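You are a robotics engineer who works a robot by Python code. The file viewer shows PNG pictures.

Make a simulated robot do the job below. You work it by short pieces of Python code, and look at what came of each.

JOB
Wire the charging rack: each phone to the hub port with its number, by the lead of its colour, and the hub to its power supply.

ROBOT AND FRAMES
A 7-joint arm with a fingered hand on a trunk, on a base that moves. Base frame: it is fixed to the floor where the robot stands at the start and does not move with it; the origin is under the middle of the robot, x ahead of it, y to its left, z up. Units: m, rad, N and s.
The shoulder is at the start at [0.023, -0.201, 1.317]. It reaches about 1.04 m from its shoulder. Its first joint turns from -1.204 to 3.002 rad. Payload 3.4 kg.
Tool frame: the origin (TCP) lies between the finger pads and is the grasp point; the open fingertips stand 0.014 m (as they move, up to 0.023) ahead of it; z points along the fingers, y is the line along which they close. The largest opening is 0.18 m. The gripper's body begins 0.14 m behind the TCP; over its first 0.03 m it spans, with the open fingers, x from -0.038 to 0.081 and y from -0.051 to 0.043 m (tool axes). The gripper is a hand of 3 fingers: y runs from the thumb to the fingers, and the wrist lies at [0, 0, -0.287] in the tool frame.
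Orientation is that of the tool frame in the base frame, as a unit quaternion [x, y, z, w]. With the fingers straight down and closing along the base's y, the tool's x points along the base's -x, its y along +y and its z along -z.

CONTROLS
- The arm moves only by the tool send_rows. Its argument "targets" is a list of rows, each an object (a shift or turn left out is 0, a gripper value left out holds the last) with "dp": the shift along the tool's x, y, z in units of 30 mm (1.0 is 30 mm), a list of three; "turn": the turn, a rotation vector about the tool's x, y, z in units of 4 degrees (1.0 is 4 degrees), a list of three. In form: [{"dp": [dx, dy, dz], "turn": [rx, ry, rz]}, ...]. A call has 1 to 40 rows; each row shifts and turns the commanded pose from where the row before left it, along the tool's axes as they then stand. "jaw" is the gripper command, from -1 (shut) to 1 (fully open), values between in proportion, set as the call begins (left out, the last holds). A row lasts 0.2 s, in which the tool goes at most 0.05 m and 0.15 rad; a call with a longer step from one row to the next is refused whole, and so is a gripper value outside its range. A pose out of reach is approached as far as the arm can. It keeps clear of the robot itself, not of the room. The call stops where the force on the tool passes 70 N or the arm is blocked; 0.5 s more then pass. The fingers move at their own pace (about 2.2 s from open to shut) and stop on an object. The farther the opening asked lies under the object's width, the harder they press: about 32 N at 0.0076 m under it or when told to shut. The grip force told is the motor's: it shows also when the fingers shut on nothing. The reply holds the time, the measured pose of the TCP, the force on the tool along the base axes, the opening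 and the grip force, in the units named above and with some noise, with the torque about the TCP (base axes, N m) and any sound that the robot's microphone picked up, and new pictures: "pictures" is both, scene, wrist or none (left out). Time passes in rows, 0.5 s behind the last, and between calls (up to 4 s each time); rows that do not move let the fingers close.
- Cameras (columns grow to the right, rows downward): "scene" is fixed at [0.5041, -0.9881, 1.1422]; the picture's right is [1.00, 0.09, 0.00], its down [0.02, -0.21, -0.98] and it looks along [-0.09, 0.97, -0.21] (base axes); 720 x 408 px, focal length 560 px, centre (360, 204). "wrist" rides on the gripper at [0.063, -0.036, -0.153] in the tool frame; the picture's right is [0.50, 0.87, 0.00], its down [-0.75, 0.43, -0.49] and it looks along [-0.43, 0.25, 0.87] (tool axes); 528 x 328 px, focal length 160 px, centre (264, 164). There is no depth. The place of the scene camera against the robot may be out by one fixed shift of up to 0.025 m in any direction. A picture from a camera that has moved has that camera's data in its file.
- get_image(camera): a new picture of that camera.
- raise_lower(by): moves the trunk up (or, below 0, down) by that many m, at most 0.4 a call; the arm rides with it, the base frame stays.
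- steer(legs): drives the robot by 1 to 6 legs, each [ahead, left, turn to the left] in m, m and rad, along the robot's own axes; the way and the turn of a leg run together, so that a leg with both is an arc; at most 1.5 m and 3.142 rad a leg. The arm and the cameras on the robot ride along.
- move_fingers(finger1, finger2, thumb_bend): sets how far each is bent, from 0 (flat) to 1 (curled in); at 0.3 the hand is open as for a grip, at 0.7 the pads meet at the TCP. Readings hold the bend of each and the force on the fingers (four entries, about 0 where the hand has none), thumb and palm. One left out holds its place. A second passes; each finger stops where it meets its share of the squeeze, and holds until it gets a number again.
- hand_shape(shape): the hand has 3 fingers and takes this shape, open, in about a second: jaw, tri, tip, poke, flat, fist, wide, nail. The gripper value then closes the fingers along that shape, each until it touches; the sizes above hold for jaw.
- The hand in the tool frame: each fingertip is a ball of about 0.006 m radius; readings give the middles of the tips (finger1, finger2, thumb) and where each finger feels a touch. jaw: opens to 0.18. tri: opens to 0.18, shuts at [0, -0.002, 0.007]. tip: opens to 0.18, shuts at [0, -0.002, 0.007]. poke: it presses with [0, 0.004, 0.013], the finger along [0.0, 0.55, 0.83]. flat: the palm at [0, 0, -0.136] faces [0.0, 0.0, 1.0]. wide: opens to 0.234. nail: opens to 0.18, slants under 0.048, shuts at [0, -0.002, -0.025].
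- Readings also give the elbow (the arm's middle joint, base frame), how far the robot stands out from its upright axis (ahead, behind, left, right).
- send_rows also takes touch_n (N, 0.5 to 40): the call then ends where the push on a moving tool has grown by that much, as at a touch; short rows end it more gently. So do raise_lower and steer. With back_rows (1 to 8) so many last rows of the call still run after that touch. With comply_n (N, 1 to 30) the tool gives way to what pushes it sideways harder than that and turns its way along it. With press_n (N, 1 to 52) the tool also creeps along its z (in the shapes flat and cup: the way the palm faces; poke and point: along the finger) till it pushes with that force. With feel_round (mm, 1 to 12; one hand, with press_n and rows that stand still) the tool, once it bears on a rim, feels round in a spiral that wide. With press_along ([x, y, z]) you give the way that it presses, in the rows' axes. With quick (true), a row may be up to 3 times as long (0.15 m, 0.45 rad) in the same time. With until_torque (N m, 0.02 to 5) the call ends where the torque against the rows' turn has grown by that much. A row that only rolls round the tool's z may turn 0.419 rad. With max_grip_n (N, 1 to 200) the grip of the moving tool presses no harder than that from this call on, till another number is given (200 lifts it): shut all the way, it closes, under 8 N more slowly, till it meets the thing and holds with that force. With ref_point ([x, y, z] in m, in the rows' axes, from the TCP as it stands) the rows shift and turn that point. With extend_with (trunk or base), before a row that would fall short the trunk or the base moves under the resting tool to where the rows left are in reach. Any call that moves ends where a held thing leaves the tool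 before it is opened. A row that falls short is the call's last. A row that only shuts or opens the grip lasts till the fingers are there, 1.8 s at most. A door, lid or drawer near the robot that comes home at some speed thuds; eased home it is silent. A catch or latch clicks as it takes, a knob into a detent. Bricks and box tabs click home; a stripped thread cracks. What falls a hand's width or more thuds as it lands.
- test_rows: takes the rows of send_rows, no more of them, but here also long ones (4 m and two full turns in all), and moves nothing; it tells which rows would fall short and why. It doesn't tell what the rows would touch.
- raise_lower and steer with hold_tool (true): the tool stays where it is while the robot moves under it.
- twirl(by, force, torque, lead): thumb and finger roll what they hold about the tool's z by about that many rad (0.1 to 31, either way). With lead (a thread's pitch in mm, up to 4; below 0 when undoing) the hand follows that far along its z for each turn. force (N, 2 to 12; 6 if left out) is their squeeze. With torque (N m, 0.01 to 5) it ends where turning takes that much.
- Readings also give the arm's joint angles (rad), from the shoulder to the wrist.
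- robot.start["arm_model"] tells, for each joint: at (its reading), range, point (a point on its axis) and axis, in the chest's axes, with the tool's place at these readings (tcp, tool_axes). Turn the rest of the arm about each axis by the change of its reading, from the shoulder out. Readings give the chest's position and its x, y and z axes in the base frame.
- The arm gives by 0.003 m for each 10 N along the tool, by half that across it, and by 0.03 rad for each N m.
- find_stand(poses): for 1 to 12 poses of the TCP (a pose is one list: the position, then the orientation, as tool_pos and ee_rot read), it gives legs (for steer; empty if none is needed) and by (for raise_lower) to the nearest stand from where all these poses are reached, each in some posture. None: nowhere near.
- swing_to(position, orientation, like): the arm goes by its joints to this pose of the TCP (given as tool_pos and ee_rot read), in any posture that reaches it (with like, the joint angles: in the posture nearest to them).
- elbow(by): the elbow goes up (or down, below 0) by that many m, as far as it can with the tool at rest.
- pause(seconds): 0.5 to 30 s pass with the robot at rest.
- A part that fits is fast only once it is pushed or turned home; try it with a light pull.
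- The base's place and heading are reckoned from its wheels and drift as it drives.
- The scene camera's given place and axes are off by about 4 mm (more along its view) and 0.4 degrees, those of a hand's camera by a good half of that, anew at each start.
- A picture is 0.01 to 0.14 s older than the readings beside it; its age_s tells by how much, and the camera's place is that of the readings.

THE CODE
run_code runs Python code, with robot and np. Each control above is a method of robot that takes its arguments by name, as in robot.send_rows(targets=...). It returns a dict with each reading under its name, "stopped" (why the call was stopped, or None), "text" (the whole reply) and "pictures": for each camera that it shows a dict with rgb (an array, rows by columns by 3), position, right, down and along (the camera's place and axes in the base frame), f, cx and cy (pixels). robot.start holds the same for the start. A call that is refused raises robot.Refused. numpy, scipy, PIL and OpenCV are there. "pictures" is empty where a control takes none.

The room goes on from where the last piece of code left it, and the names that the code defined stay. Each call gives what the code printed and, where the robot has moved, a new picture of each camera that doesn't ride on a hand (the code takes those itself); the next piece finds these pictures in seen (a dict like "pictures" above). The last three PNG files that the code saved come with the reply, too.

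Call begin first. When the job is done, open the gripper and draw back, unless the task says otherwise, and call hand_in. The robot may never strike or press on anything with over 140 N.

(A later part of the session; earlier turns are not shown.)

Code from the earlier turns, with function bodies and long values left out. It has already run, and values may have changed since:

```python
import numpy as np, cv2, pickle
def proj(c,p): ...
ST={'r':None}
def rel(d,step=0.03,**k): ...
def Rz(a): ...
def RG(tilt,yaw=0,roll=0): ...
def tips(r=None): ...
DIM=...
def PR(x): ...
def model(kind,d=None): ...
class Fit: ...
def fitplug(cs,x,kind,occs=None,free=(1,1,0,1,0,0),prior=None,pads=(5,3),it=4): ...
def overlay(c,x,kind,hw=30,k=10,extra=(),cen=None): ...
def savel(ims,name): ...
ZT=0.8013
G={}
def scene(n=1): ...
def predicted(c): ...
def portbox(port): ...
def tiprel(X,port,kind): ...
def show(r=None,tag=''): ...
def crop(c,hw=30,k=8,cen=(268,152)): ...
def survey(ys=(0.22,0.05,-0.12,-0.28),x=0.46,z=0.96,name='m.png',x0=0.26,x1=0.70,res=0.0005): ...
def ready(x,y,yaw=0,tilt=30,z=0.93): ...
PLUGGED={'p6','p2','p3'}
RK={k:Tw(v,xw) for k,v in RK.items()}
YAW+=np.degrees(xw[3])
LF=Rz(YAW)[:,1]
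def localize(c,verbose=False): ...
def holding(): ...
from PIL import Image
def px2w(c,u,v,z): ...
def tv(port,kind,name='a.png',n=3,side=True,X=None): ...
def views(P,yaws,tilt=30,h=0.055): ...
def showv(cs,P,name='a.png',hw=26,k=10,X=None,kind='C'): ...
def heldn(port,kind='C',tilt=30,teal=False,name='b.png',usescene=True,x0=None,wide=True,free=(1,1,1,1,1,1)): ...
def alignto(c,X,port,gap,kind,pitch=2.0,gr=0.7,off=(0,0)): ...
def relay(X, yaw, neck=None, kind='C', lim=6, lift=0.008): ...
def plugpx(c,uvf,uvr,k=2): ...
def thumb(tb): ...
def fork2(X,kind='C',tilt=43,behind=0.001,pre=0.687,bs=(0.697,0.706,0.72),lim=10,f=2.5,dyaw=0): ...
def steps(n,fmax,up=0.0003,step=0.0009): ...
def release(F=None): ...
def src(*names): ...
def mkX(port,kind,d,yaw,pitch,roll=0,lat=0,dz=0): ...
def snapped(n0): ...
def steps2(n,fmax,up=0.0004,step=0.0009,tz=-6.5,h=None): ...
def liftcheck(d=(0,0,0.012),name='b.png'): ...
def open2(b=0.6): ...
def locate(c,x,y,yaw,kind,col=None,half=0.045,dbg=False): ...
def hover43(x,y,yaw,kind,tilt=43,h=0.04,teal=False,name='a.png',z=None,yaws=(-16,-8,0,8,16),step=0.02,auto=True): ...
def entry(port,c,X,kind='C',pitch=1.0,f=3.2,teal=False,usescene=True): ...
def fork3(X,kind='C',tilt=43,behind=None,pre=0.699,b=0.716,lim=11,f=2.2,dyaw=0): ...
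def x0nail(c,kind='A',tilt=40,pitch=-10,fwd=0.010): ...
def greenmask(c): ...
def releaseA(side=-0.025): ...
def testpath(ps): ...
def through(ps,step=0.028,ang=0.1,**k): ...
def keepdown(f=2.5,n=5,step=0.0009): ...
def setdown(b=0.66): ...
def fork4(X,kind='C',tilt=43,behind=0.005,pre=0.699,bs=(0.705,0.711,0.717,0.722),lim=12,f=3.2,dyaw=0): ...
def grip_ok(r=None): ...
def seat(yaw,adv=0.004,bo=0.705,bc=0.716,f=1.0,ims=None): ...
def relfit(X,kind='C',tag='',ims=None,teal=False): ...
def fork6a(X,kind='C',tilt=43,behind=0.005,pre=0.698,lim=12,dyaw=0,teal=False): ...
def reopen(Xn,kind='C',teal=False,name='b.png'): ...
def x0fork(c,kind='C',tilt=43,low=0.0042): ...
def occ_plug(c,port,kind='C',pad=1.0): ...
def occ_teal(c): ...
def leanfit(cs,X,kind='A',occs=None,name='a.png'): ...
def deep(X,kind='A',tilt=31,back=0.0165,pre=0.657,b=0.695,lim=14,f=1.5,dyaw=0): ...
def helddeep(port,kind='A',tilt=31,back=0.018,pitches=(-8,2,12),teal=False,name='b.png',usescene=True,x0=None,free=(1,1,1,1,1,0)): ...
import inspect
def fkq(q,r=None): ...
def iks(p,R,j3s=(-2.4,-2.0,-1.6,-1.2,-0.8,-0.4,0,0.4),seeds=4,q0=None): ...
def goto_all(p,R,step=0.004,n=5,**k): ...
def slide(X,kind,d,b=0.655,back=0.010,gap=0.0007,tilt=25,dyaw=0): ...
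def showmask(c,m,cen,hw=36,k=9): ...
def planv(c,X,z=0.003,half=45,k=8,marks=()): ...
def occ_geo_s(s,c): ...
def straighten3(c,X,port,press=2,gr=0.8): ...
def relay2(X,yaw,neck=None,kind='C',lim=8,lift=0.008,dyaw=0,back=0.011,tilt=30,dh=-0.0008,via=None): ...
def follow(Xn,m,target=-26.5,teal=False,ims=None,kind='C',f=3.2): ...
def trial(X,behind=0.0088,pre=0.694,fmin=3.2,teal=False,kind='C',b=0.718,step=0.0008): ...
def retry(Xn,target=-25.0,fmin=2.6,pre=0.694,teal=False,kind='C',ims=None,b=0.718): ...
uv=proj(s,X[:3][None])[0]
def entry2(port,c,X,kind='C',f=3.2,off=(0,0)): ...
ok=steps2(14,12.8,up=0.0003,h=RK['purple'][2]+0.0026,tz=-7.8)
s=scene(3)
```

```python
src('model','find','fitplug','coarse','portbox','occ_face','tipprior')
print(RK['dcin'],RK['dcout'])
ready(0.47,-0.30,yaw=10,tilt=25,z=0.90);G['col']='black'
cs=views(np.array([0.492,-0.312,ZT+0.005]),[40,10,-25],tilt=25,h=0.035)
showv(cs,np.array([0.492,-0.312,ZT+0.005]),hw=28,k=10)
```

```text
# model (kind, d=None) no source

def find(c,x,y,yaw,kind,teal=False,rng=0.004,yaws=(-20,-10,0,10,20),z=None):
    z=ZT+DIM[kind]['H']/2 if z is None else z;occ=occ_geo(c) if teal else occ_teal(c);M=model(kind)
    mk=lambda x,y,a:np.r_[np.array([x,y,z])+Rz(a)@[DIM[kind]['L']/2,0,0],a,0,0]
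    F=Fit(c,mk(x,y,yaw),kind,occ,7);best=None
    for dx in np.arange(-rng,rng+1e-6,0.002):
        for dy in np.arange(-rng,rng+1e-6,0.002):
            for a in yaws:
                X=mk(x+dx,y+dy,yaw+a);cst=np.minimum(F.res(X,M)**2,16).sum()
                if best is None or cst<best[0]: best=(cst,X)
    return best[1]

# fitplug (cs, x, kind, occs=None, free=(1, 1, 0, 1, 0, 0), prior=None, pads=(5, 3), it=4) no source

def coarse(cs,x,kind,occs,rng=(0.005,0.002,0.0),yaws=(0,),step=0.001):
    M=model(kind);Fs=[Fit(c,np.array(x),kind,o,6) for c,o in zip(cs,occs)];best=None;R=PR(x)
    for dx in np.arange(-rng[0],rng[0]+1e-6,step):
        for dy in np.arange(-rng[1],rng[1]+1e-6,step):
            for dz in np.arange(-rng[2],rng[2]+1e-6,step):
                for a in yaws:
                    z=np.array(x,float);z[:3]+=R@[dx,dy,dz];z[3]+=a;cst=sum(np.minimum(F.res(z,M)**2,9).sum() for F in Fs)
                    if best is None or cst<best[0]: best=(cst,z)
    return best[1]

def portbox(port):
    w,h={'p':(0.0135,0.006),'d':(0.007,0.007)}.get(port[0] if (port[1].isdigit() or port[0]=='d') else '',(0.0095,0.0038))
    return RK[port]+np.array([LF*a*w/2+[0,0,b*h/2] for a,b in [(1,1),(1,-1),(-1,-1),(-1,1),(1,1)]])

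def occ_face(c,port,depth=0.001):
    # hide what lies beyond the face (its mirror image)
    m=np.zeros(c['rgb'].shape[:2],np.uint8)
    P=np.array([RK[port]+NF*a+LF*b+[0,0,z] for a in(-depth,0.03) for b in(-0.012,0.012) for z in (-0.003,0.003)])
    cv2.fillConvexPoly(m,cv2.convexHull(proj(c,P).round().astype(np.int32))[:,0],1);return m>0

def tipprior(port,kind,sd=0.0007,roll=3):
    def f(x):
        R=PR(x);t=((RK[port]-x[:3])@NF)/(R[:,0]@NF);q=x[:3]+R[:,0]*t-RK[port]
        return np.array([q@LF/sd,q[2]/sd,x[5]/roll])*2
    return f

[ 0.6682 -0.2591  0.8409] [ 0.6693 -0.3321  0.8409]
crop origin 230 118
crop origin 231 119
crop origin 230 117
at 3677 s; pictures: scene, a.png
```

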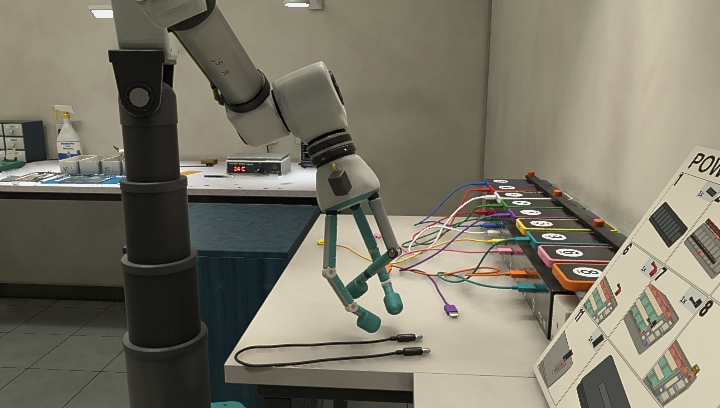

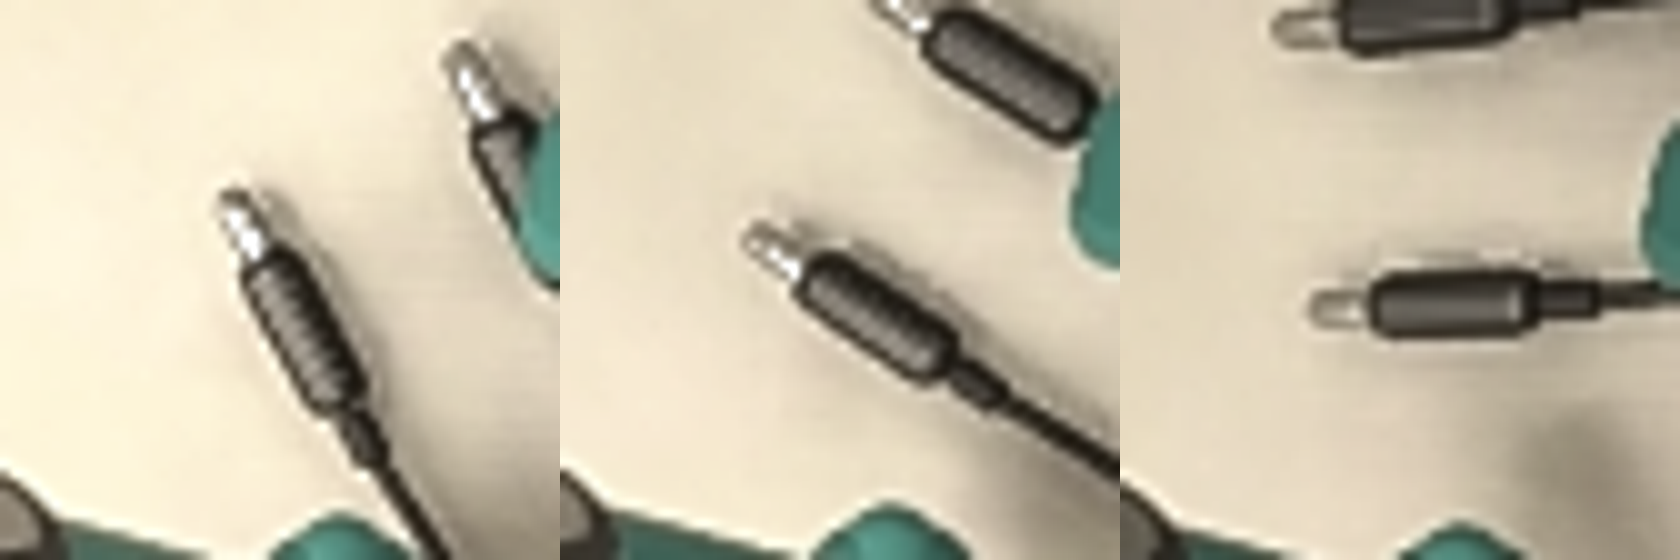

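```python
X0=np.array([0.4992,-0.3095,ZT+0.005,13,0,0])
ims=[planv(c_,X0,z=0.005,half=22,k=14) for c_ in cs]
def planv2(c,X,z,a0=-36,a1=16,hw=14,k=16):
    Rp=Rz(X[3]);a=np.arange(a1,a0,-1/k)/1000;b=np.arange(hw,-hw,-1/k)/1000;A,B=np.meshgrid(a,b,indexing='ij')
    P=X[:3]+A[...,None]*Rp[:,0]+B[...,None]*Rp[:,1];P[...,2]=ZT+z
    uv=proj(c,P.reshape(-1,3)).reshape(A.shape+(2,)).astype(np.float32)
    im=cv2.remap(c['rgb'].astype(np.float32),uv[...,0],uv[...,1],cv2.INTER_CUBIC).clip(0,255).astype('uint8').copy()
    for g in range(-35,16,5):
        for h in range(-10,11,5): cv2.circle(im,(int((hw-h)*k),int((a1-g)*k)),2,(255,0,0) if g==0 or h==0 else (0,0,255),-1)
    return im
savel([planv2(c_,X0,0.005) for c_ in cs],'a.png')
M=model('D');print(type(M),[np.array(m).shape for m in M] if isinstance(M,(list,tuple)) else M.keys())
s=scene(4);uv=proj(s,X0[:3][None])[0];savel([crop(s,24,20,cen=(int(uv[0])-6,int(uv[1])+6))],'b.png');print(np.linalg.norm(X0[:3]-s['position'])/s['f']*1000,'mm/px')
import dis;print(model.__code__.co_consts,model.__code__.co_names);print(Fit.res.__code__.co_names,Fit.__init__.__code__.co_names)
```

```text
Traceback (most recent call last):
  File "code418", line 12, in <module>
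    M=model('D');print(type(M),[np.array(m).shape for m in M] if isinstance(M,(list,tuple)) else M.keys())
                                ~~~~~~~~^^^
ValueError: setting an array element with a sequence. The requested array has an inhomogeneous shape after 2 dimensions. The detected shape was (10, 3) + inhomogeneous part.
at 3677 s; pictures: a.png
```

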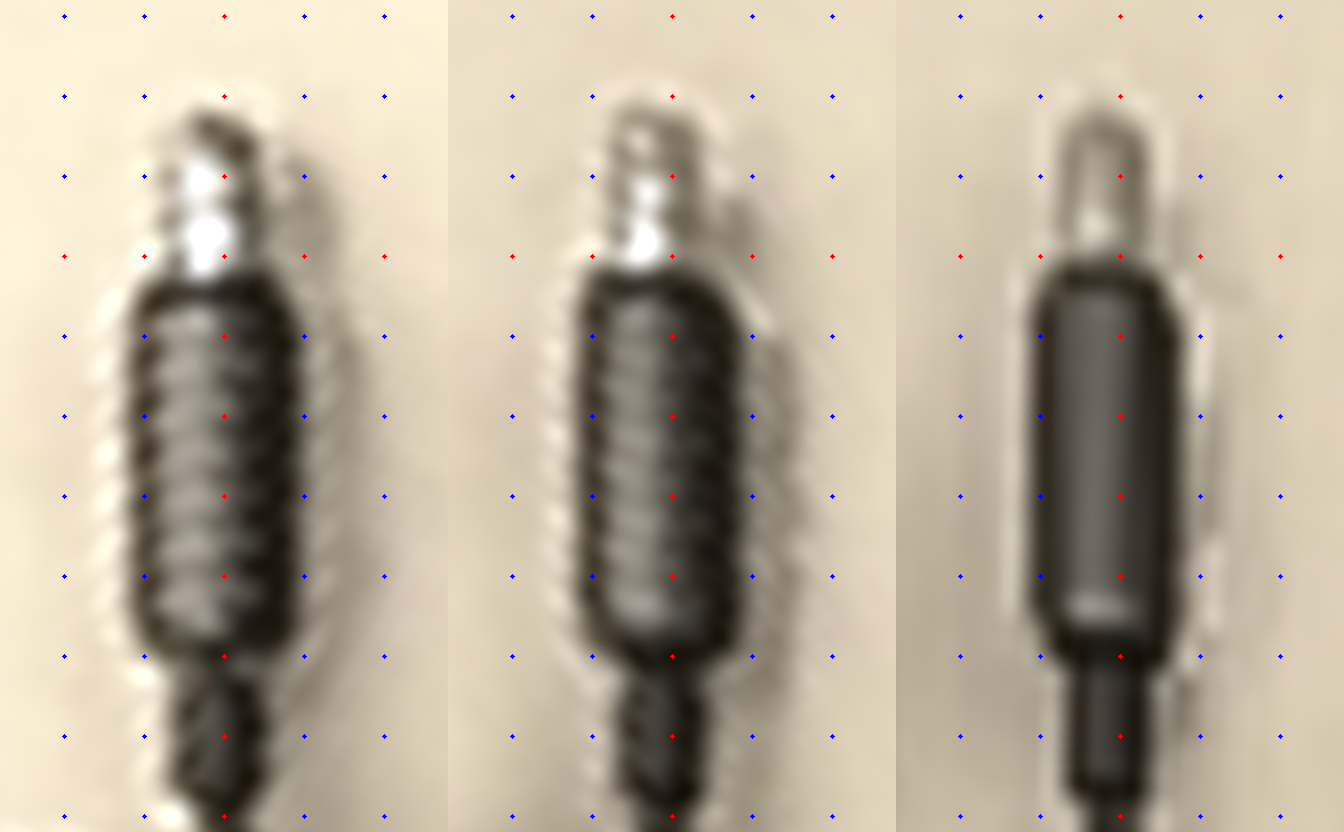

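```python
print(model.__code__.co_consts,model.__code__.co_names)
DIM['D'].update(L=0.0228,W=0.0092,H=0.0092,l=0.0098,w=0.0055,h=0.0055,rl=0.0085,rr=0.0026)
x0=X0.copy();x0[2]=ZT+0.0046
XD,rms=fitplug(cs,x0,'D',[occ_teal(c_) for c_ in cs],free=(1,1,1,1,0,0),pads=(4,3));print(XD,XD[2]-ZT,rms)
showv(cs,XD[:3],X=XD,kind='D',hw=26,k=10)
s=scene(4);savel([overlay(s,XD,'D',hw=20,k=22)],'b.png')
```

```text
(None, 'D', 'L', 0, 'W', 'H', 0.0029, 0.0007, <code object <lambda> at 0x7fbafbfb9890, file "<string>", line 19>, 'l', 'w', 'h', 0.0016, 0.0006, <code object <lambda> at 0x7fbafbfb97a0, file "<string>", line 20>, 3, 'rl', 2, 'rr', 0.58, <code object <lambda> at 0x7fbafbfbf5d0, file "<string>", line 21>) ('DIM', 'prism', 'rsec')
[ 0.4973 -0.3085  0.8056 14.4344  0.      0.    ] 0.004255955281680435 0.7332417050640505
at 3677 s; pictures: a.png, b.png
```

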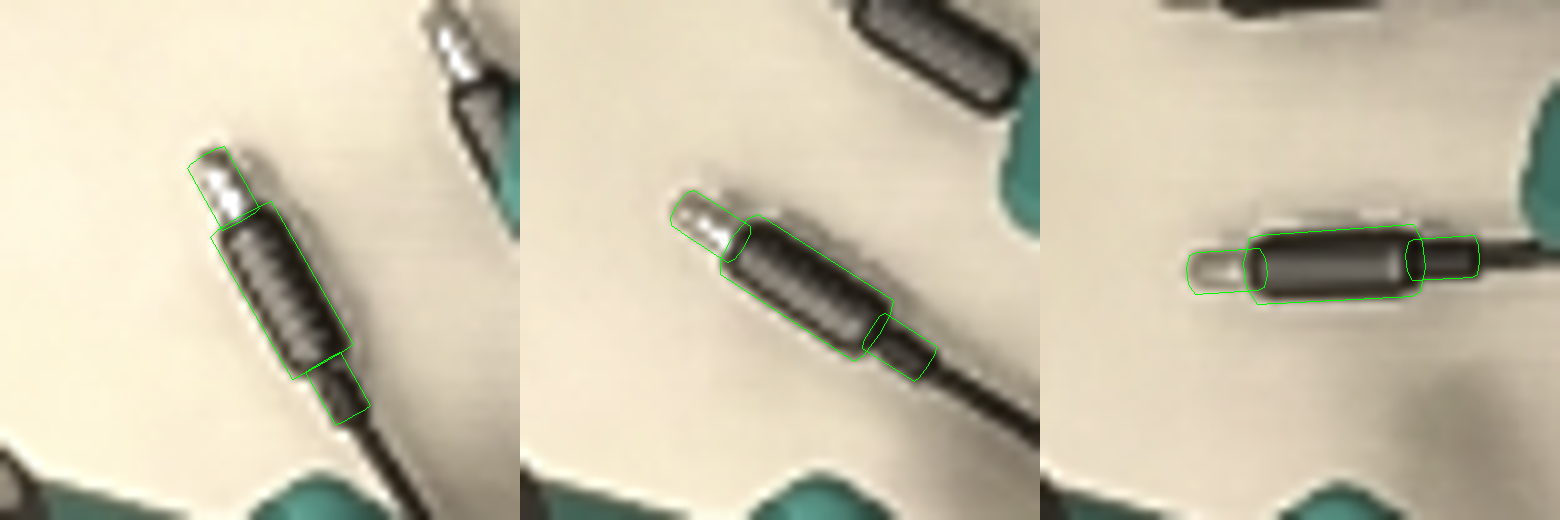

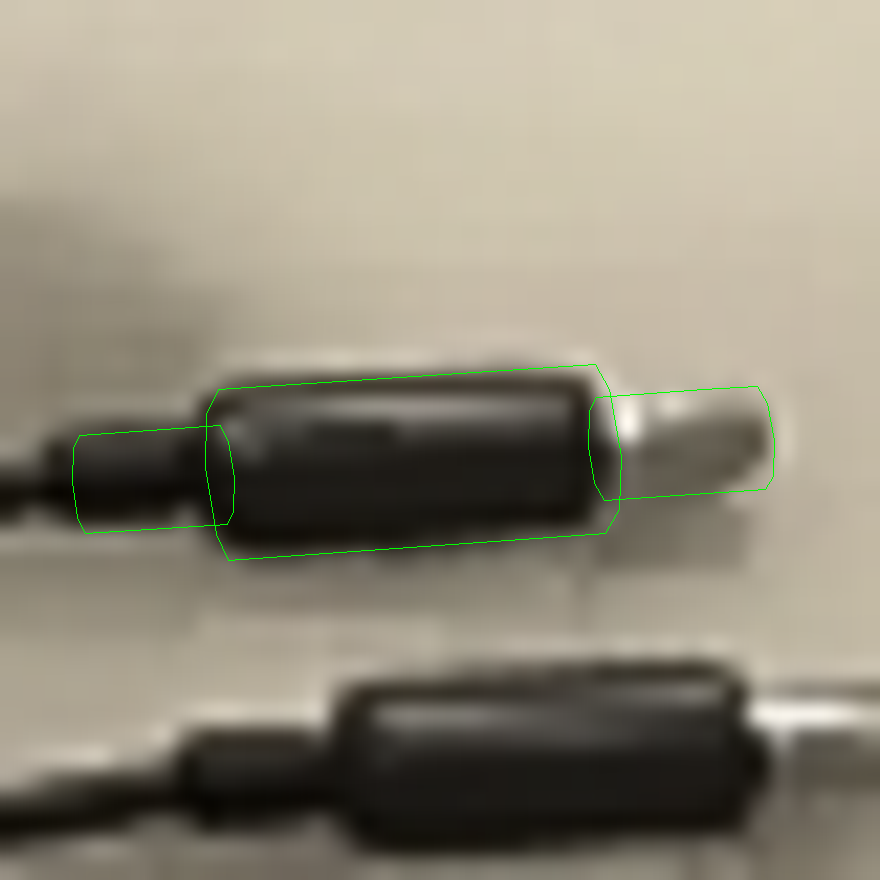

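```python
rel([0,0,0.02],step=0.01);thumb(0.0)
mD=XD[:3]-PR(XD)[:,0]*0.0114
X=hover43(mD[0],mD[1],14.4,'D',auto=False)
Xn,ok=trial(X,kind='D',behind=0.0045,pre=0.691,fmin=1.5,b=0.716)
```

```text
plug [ 0.4965 -0.3096  0.8059 13.8917  0.      0.    ] rms 0.64 mid [ 0.4855 -0.3123  0.8059] joints [0.463, 1.559, -1.733, 1.869, -1.0, -0.548, -0.644]
above: mid in plug [-26.8   0.5  15. ] dyaw 1 moved 0.4 | sep 14.7 off 0.1 h 16.3 Fz -0.1 ff [0.0, 0.2]
touch: mid in plug [-27.3   0.6   4.7] dyaw -1 moved 1.7 | sep 14.4 off 0.7 h 5.6 Fz 1.1 ff [0.8, 0.8]
d0 F [-0.11, 0.06, 0.31] ff [0.8, 1.0] tips [ 7.9  6.   6.1 -6.5  5.1  6.5] mid 469.1 -317.1 h5.8 tch [-0.  5. -2.  1. -3. -3.]  
d1 F [-0.7, 0.3, 2.45] ff [1.5, 2.5] tips [ 7.4  3.4  8.1 -7.5  2.7  7.7] mid 469.9 -315.4 h5.6 tch [-0.  4. -2.  2. -3. -4.]  
down: mid in plug [-30.   -0.2   3.4] dyaw 1 moved 1.3 | sep 14.9 off -0.0 h 5.6 Fz 2.5 ff [1.5, 2.5]
closed F [-0.57, -0.29, 0.92] ff [5.1, 5.1] tips [ 5.3  2.1  6.1 -5.6  1.9  5.9] mid 470.9 -314.8 h8.7 tch [ 0.  3. -3.  3. -3. -3.]  
ok True
closed: mid in plug [-30.1   7.3   3.8] dyaw 11 moved 1.6 | sep 10.9 off -0.1 h 8.7 Fz 0.9 ff [5.1, 5.1]
lift F [-0.38, 0.15, -0.1] ff [5.1, 5.6] tips [ 5.3  2.1  6.1 -5.6  1.9  5.9] mid 471.1 -314.8 h18.8 tch [ 2.  4. -4.  1. -3. -5.]
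at 3704 s; pictures: scene, a.png, b.png
```

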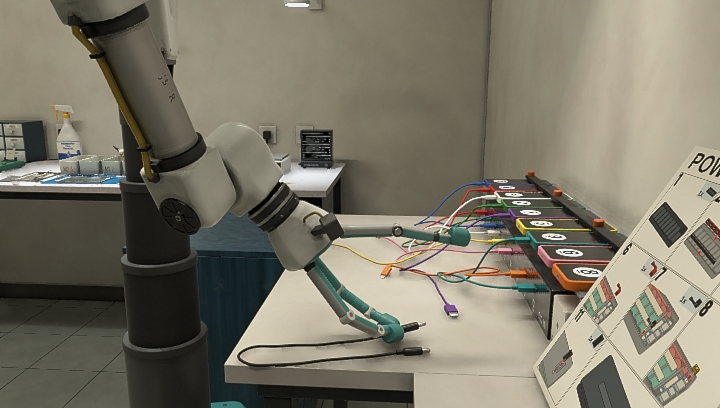

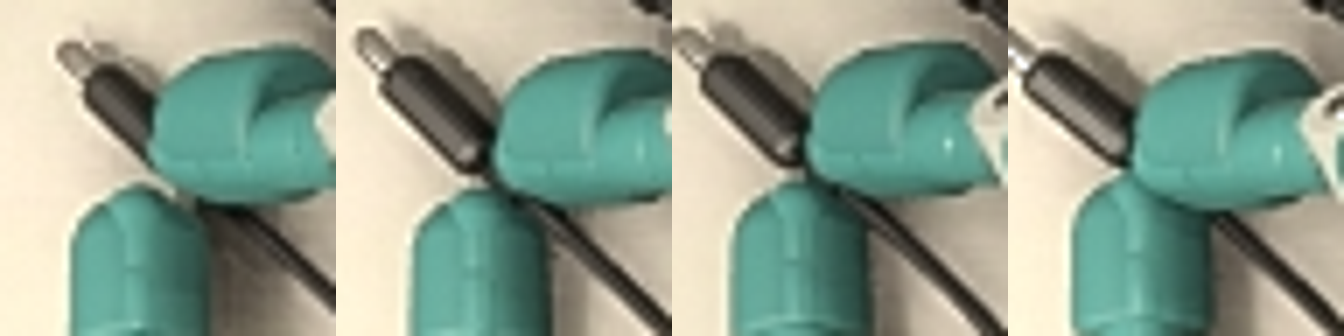

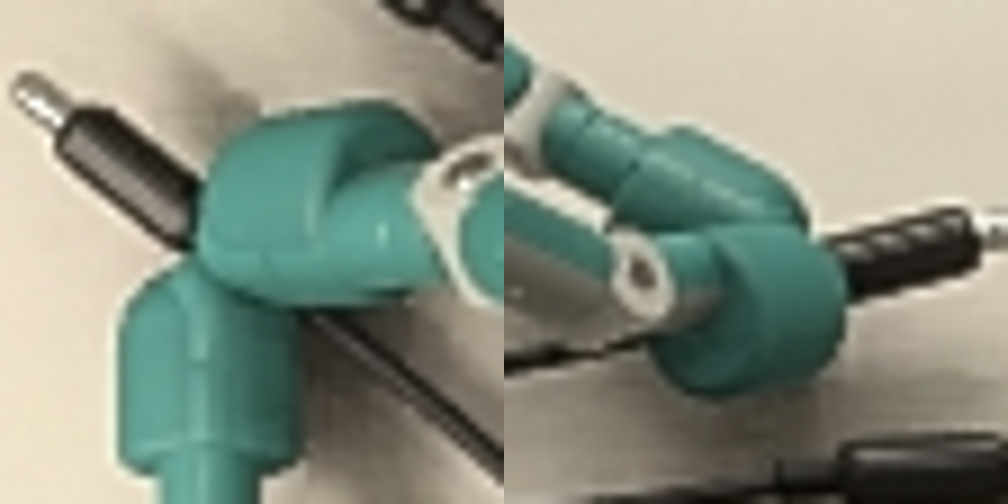

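```python
through([([0.51,-0.29,0.84],RG(43,12)),([0.555,-0.265,0.85],RG(43,YAW))],step=0.012,ang=0.07);show(wait(),'carry');holding()
c=localize(look(3));x0=x0fork(c,'D',low=0.002);x0[3]+=5;x0[4]=-5;x0[0]-=0.001;x0[1]+=0.002;x0[2]+=0.002
c,X=heldn('dcin',kind='D',tilt=43,x0=x0,free=(1,1,1,1,1,0))
print(G['rel'][0]*1000)
```

```text
rows 10
carry F [-0.08, -0.23, 0.2] ff [5.3, 5.7] tips [ 5.3  2.1  6.1 -5.6  1.9  5.9] mid 558.0 -263.2 h43.6 tch [ 3.  4. -4.  2. -3. -5.]  
heldn tip [-70.5  -0.8   7. ] [ 3.8 -8.7 -0.4] rms 0.71 pinch [-30.4   0.2  -0.1]
[ -1.4323 -20.4593  25.9744]
at 3708 s; pictures: scene, b.png
```

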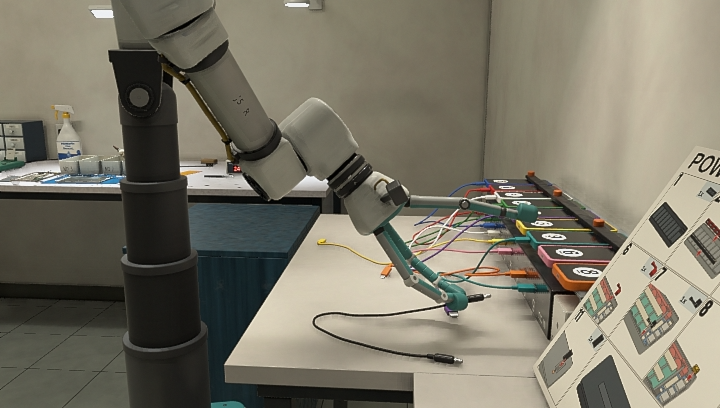

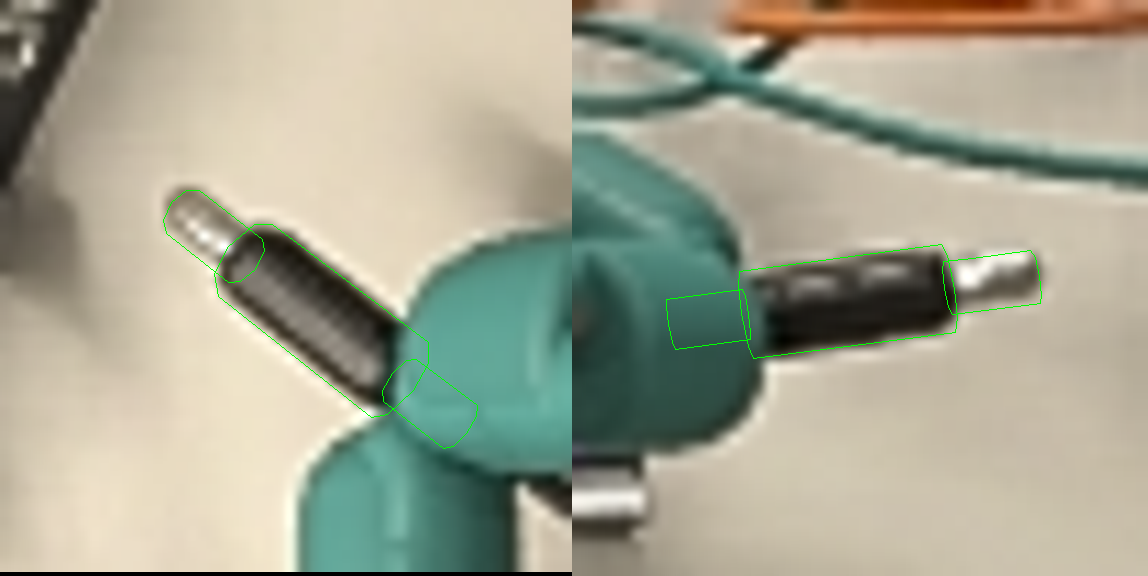

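```python
alignto(c,X,'dcin',0.03,'D',pitch=-4.0);holding()
c=localize(look(2));X=predicted(c);alignto(c,X,'dcin',0.012,'D',pitch=-2.5);show(wait(),'front');print(ST['r']['finger forces'])
c=localize(look(3),False);X=predicted(c);print(tiprel(X,'dcin','D'),X[3:],'thumb',tips()[2])
s=scene(3);uv=proj(s,tips()[2][None])[0]
savel([overlay(c,X,'D',hw=26,k=12,extra=[portbox('dcin')]),overlay(s,X,'D',hw=20,k=15,extra=[portbox('dcin')])],'b.png')
savel([crop(s,40,10,cen=(int(uv[0]),int(uv[1])+10))],'a.png')
```

```text
front F [0.11, -0.05, -0.1] ff [5.2, 5.8] tips [ 5.3  2.1  6.1 -5.6  1.9  5.9] mid 614.9 -259.0 h42.6 tch [ 2.  4. -4.  1. -4. -5.]  
[5.2, 5.8, 0.0, 0.0, 0.1, 0.0]
[-12.5629  -0.2006   1.2078] [ 0.9658 -2.8259 -0.0112] thumb [ 0.7137 -0.2621  0.9449]
at 3713 s; pictures: scene, b.png, a.png
```

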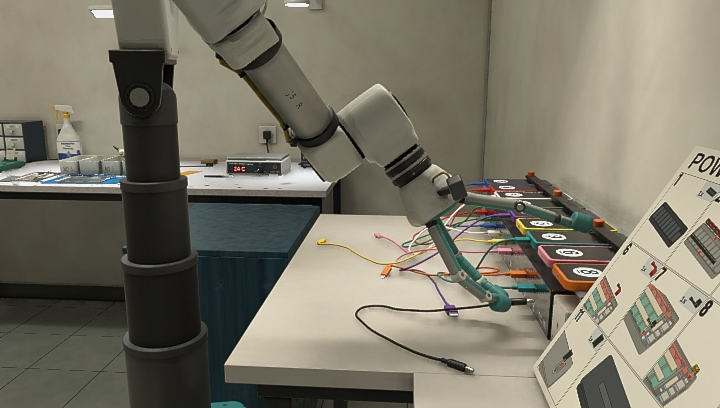

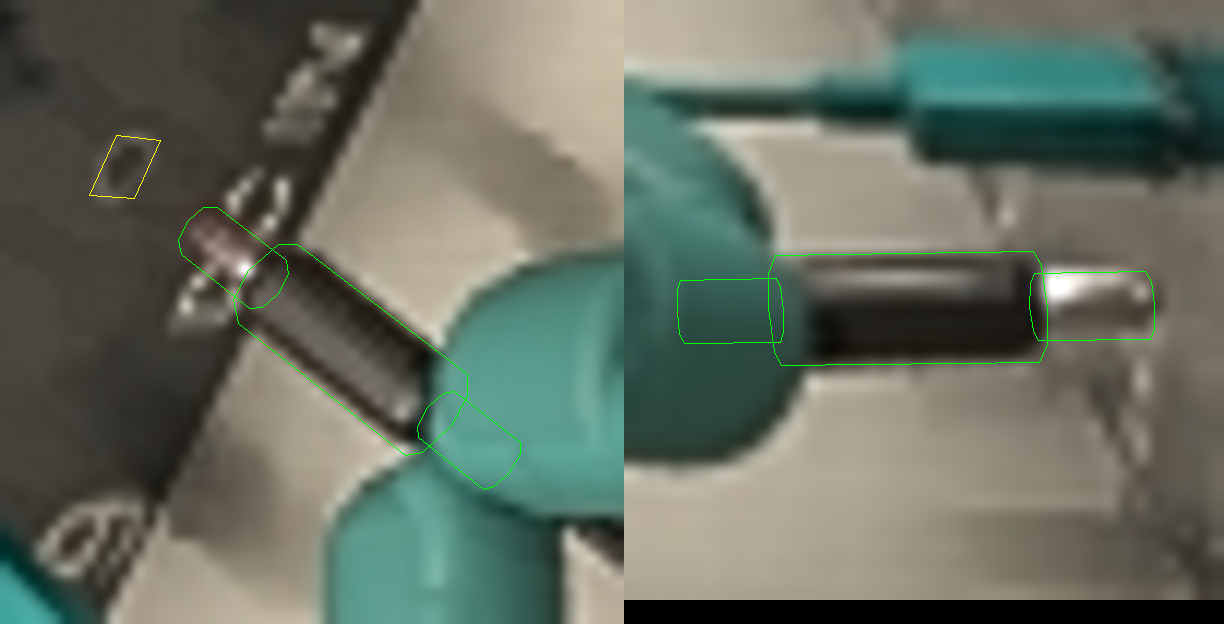

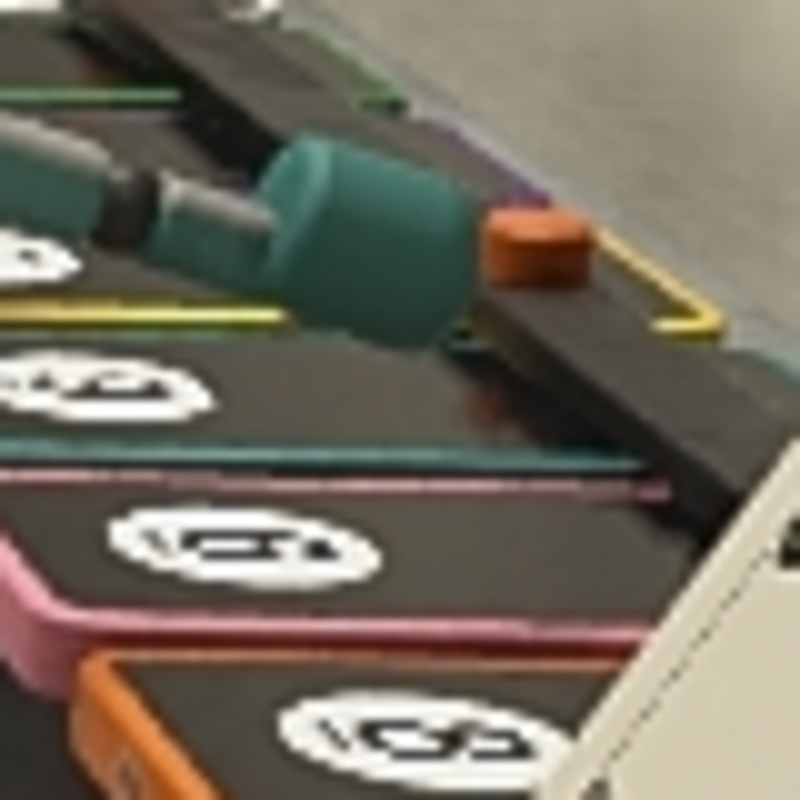

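```python
c,X=entry2('dcin',c,X,kind='D',f=3.5)
```

```text
appr [-1.   0.3  0.1]
touch F [-0.48, -0.08, -0.07] ff [5.1, 6.2] tips [ 5.3  2.1  6.1 -5.6  1.9  5.9] mid 630.0 -259.9 h40.6 tch [ 1.  3. -5.  1. -3. -5.]  
p0 F [-2.0, 0.48, -0.01] ff [5.5, 6.5] tips [ 5.3  2.1  6.1 -5.6  1.9  5.9] mid 629.8 -260.3 h39.3 tch [ 0.  3. -4.  1. -4. -5.]  
p1 F [-2.68, 0.13, 0.04] ff [5.7, 6.6] tips [ 5.3  2.1  6.1 -5.1  2.9  5.7] mid 630.2 -261.8 h40.0 tch [ 1.  4. -4.  2. -3. -5.]  
p2 F [-3.21, 0.41, -0.3] ff [6.1, 6.7] tips [ 4.3  2.2  6.2 -5.1  2.9  5.7] mid 631.5 -260.0 h41.9 tch [ 1.  2. -5.  2. -3. -6.]  
p3 F [-3.1, -0.12, -0.2] ff [6.1, 6.6] tips [ 4.3  2.2  6.2 -5.1  2.9  5.7] mid 630.4 -258.9 h41.1 tch [ 1.  2. -5.  2. -3. -5.]  
p4 F [-4.07, -0.14, -0.46] ff [6.3, 7.0] tips [ 4.3  2.2  6.2 -6.   4.2  6.6] mid 631.8 -259.5 h40.3 tch [ 1.  1. -6.  2. -3. -3.]  
pred [ 3.7 -0.5  0.2]
at 3723 s; pictures: scene, a.png
```

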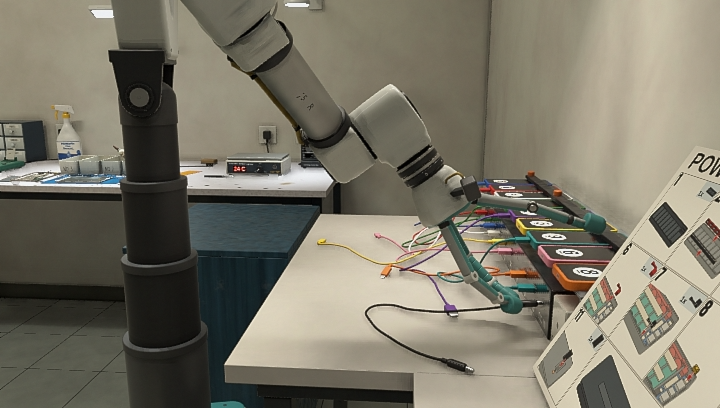

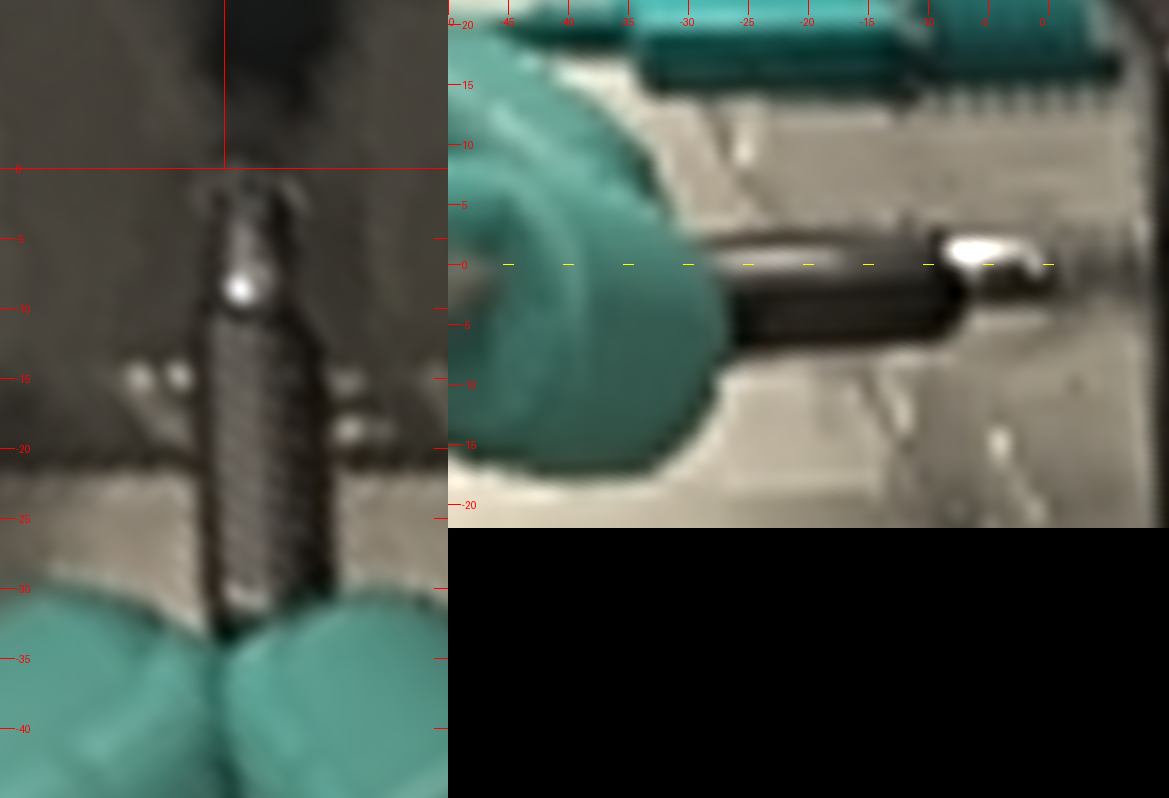

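```python
rel([0,0,0.0018],step=0.001);show(wait(),'up')
ok=steps2(9,8.0,up=0.0003,h=RK['dcin'][2]+0.0033,tz=-7.8)
c_=tv('dcin','D')
```

```text
up F [-3.43, -0.48, -0.33] ff [6.4, 6.6] tips [ 4.3  2.2  6.2 -6.   4.2  6.6] mid 631.2 -258.0 h41.7 tch [ 1.  2. -5.  2. -4. -4.]  
q0 F [-4.67, -0.13, -0.53] ff [6.9, 7.1] tips [ 5.1  3.5  5.8 -6.   4.2  6.6] mid 629.8 -259.7 h43.1 tch [ 2.  4. -5.  2. -4. -4.]  
q1 F [-4.64, 0.07, -0.26] ff [6.8, 7.1] tips [ 4.3  3.7  7.3 -5.3  5.6  6. ] mid 631.4 -260.7 h42.8 tch [ 2.  2. -4.  3. -3. -4.]  
q2 F [-5.04, 0.04, -0.03] ff [7.2, 7.4] tips [ 4.3  3.7  7.3 -5.3  5.6  6. ] mid 631.8 -261.6 h41.8 tch [ 2.  2. -4.  3. -2. -3.]  
q3 F [-5.17, -0.04, -0.23] ff [6.2, 5.9] tips [ 4.9  4.8  6.2 -4.8  5.7  6.6] mid 633.1 -262.0 h42.6 tch [ 2.  2. -5.  2. -2. -4.]  
q4 F [-6.25, 0.23, -0.08] ff [6.4, 6.7] tips [ 4.1  5.1  7.9 -4.8  5.7  6.6] mid 632.4 -261.2 h43.4 tch [ 1.  1. -3.  3. -2. -4.]  
q5 F [-7.12, 0.14, 0.22] ff [6.7, 7.0] tips [ 4.1  5.1  7.9 -4.8  5.7  6.6] mid 633.5 -259.3 h41.9 tch [ 1.  2. -3.  3. -1. -3.]  
q6 F [-7.84, 0.16, -0.07] ff [6.9, 7.5] tips [ 5.1  5.7  7.  -5.1  6.7  5.6] mid 634.6 -261.5 h42.9 tch [ 2.  2. -3.  5. -2. -4.]  
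q7 F [-8.62, -0.13, 0.03] ff [7.1, 7.5] tips [ 5.1  5.7  7.  -5.1  6.7  5.6] mid 634.4 -261.8 h43.7 tch [ 1.  2. -4.  4. -2. -5.]
at 3732 s; pictures: scene, a.png
```

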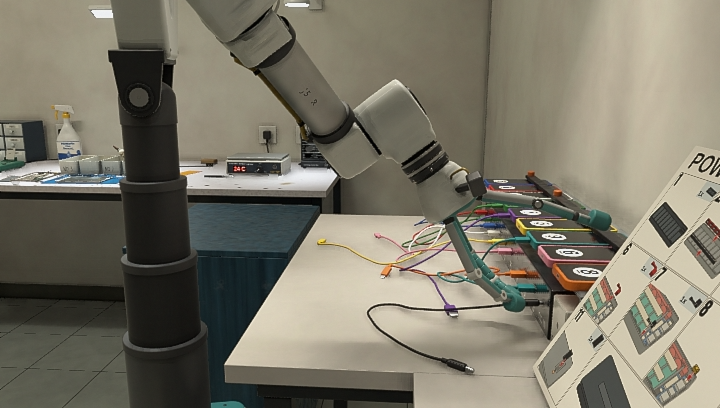

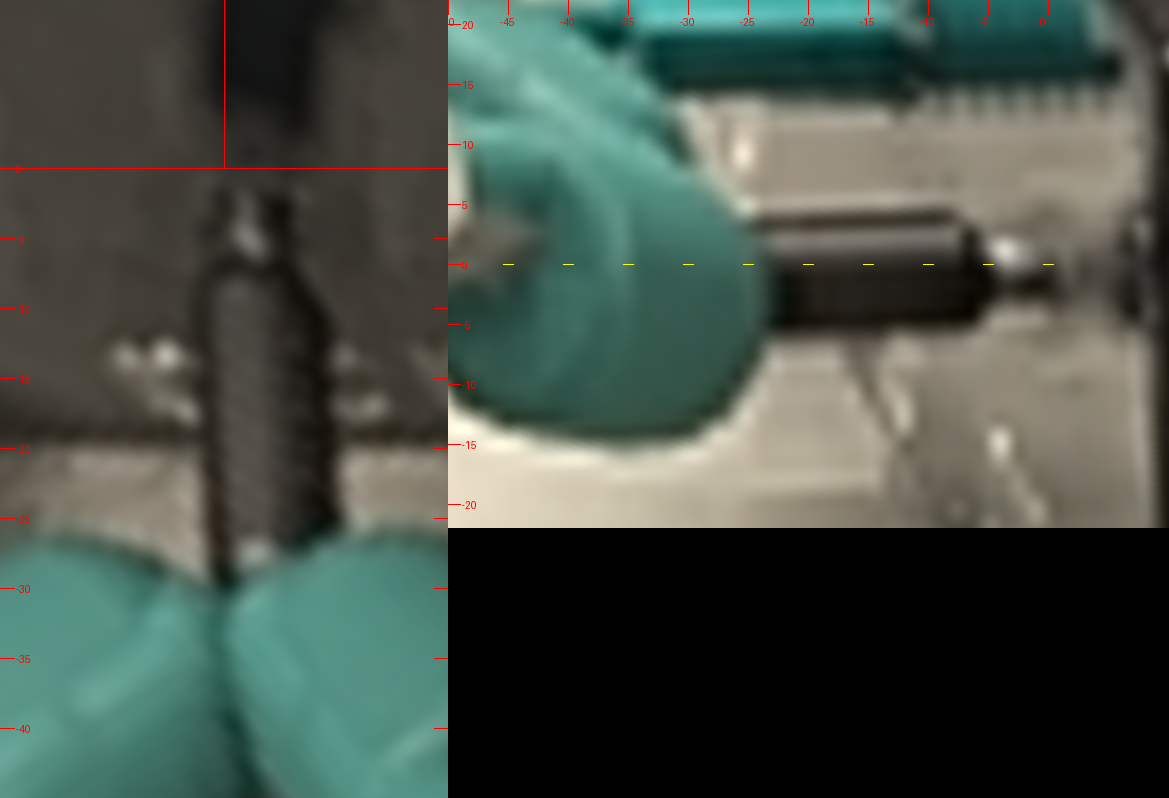

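```python
rel(LF*0.0008,step=0.001)
ok=steps2(16,13,up=0.0003,h=RK['dcin'][2]+0.0033,tz=-7.8)
if ok: steps2(3,10.5,up=0.0004,tz=-7.8)
print(ST['r']['finger forces']);c_=tv('dcin','D')
```

```text
q0 F [-9.2, -0.34, 0.78] ff [7.5, 7.3] tips [ 5.1  5.7  7.  -3.8  7.8  6.1] mid 633.0 -260.5 h44.4 tch [ 2.  2. -4.  4. -1. -4.]  
q1 F [-10.1, 0.06, 0.67] ff [8.4, 8.6] tips [ 4.8  6.5  7.6 -6.   7.4  6.5] mid 634.5 -261.0 h41.6 tch [ 1.  1. -3.  3. -2. -3.]  
q2 F [-10.86, -0.08, 0.78] ff [8.2, 8.2] tips [ 4.8  6.5  7.6 -6.   7.4  6.5] mid 635.7 -260.0 h44.0 tch [ 1.  1. -4.  1. -2. -4.]  
   >> heard: snap
q3 F [-7.95, 0.45, 0.33] ff [7.0, 6.8] tips [ 5.5  5.9  5.5 -6.   7.4  6.5] mid 638.5 -259.5 h43.7 tch [ 3.  2. -4.  3. -3. -3.]  
SNAP
q0 F [-8.14, 0.68, 0.4] ff [7.0, 7.0] tips [ 5.   6.2  5.5 -6.   7.4  6.5] mid 638.8 -259.5 h43.8 tch [ 3.  2. -6.  3. -2. -3.]  
q1 F [-8.3, 0.31, 0.05] ff [7.3, 6.9] tips [ 5.   6.2  5.5 -6.   7.4  6.5] mid 638.0 -259.7 h45.1 tch [ 2.  1. -6.  3. -3. -3.]  
q2 F [-9.83, -0.01, 0.38] ff [8.3, 7.6] tips [ 5.   6.2  5.5 -6.   7.4  6.5] mid 638.1 -260.6 h44.5 tch [ 3.  2. -5.  3. -4. -4.]  
[8.3, 7.6, 0.0, 0.0, 0.0, 0.1]
at 3739 s; pictures: scene, a.png
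```

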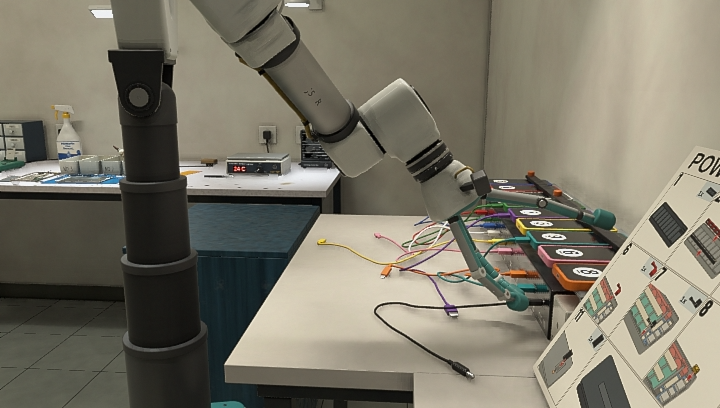

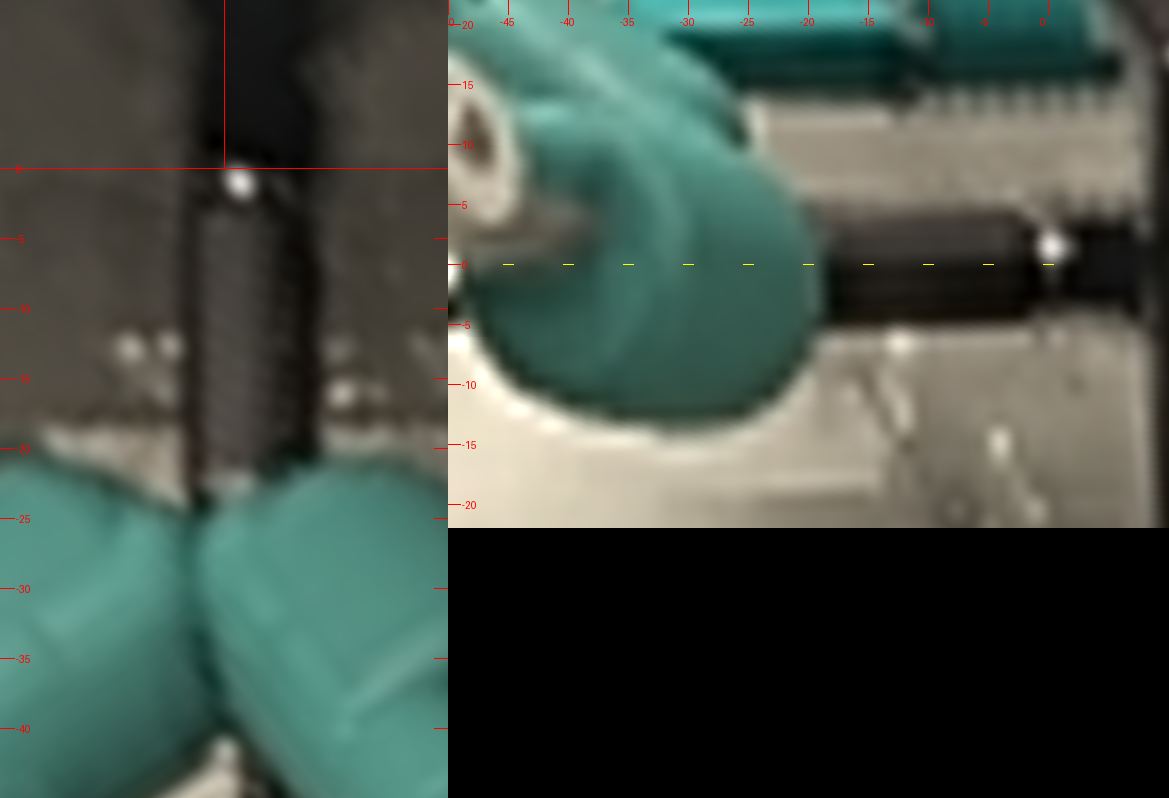

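```python
steps2(3,11.8,up=0.0002,tz=-7.8)
release();PLUGGED.add('dcin');c_=tv('dcin','D',name='c.png')
rel([-0.05,0,0.02],step=0.012)
s=scene(2);P=px2w(s,462,370,ZT+0.005) if 'z' in inspect.signature(px2w).parameters or len(inspect.signature(px2w).parameters)>3 else None;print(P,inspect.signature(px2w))
```

```text
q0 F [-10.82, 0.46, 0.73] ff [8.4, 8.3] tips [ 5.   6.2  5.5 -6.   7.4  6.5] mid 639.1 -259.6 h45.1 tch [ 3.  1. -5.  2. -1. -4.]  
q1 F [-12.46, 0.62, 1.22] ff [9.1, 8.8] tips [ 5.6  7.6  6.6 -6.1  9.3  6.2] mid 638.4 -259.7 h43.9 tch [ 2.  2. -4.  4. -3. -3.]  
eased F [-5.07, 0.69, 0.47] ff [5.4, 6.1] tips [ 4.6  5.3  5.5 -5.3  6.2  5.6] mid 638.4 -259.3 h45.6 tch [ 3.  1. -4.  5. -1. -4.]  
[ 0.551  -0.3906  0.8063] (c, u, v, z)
at 3748 s; pictures: scene, c.png
```

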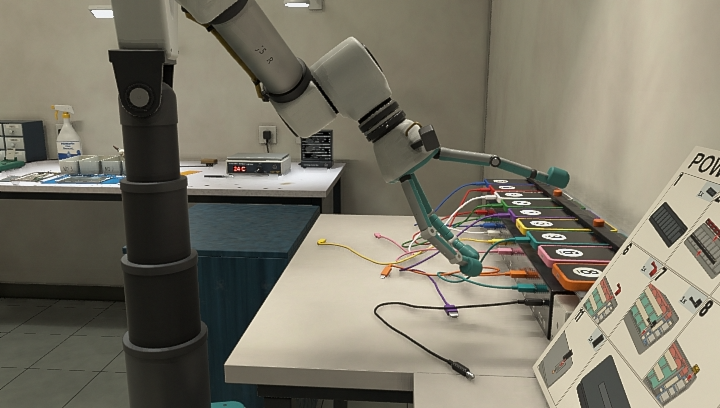

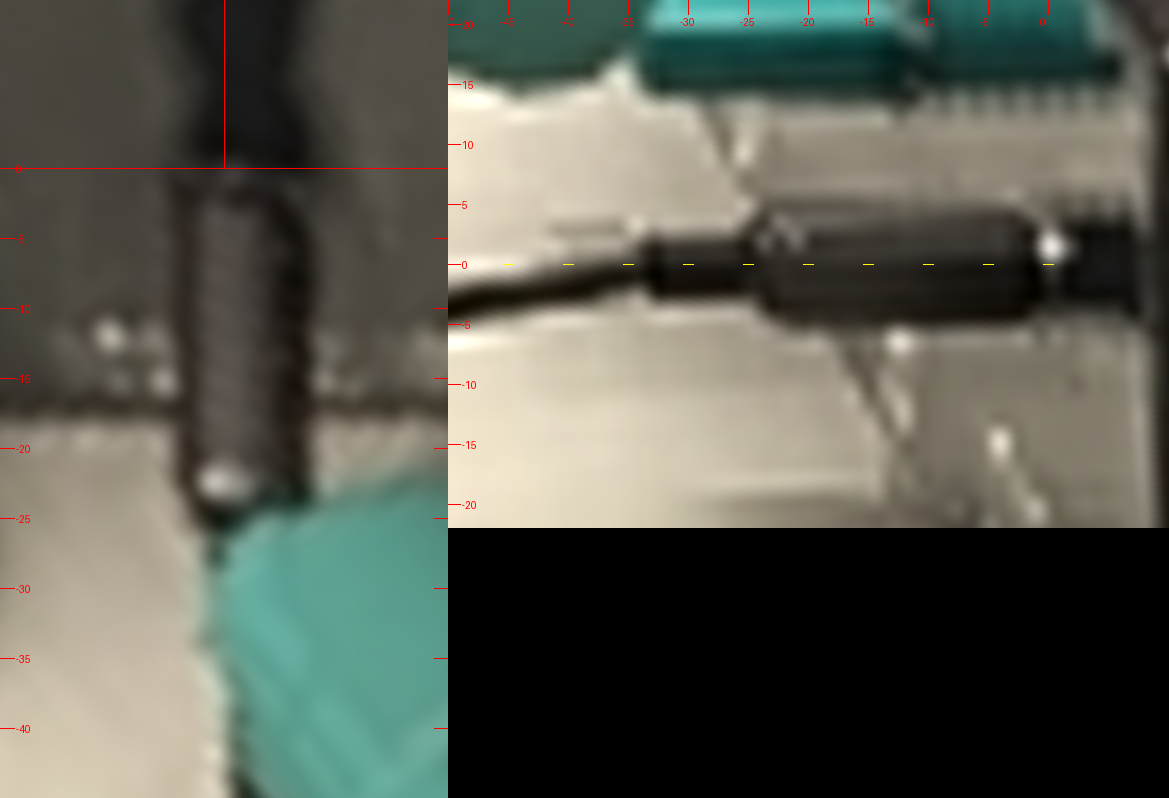

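```python
P=[([0.53,-0.29,0.90],RG(42,-20)),([0.515,-0.35,0.87],RG(43,-50))]
t=testpath(P+[([0.535,-0.372,0.812],RG(43,-50))]);print(t)
through(P,step=0.015,ang=0.09);open2()
X=hover43(0.551,-0.3906,-50,'D',auto=False,yaws=(-24,-16,-8,0,8,16,24))
c=look(1);Image.fromarray(c['rgb'].astype('uint8')).resize((1056,656)).save('b.png')
```

```text
(6, 'every row is in reach\nfingertips at the last pose, as now bent (base frame): [[0.519, -0.38, 0.8], [0.545, -0.358, 0.799], [0.592, -0.441, 0.917]]')
rows 10
plug [  0.556   -0.394    0.8059 -50.8162   0.       0.    ] rms 0.59 mid [ 0.5488 -0.3851  0.8059] joints [0.62, 1.216, -1.611, 1.965, 0.161, -1.424, -0.719]
at 3753 s; pictures: scene, a.png, b.png
```

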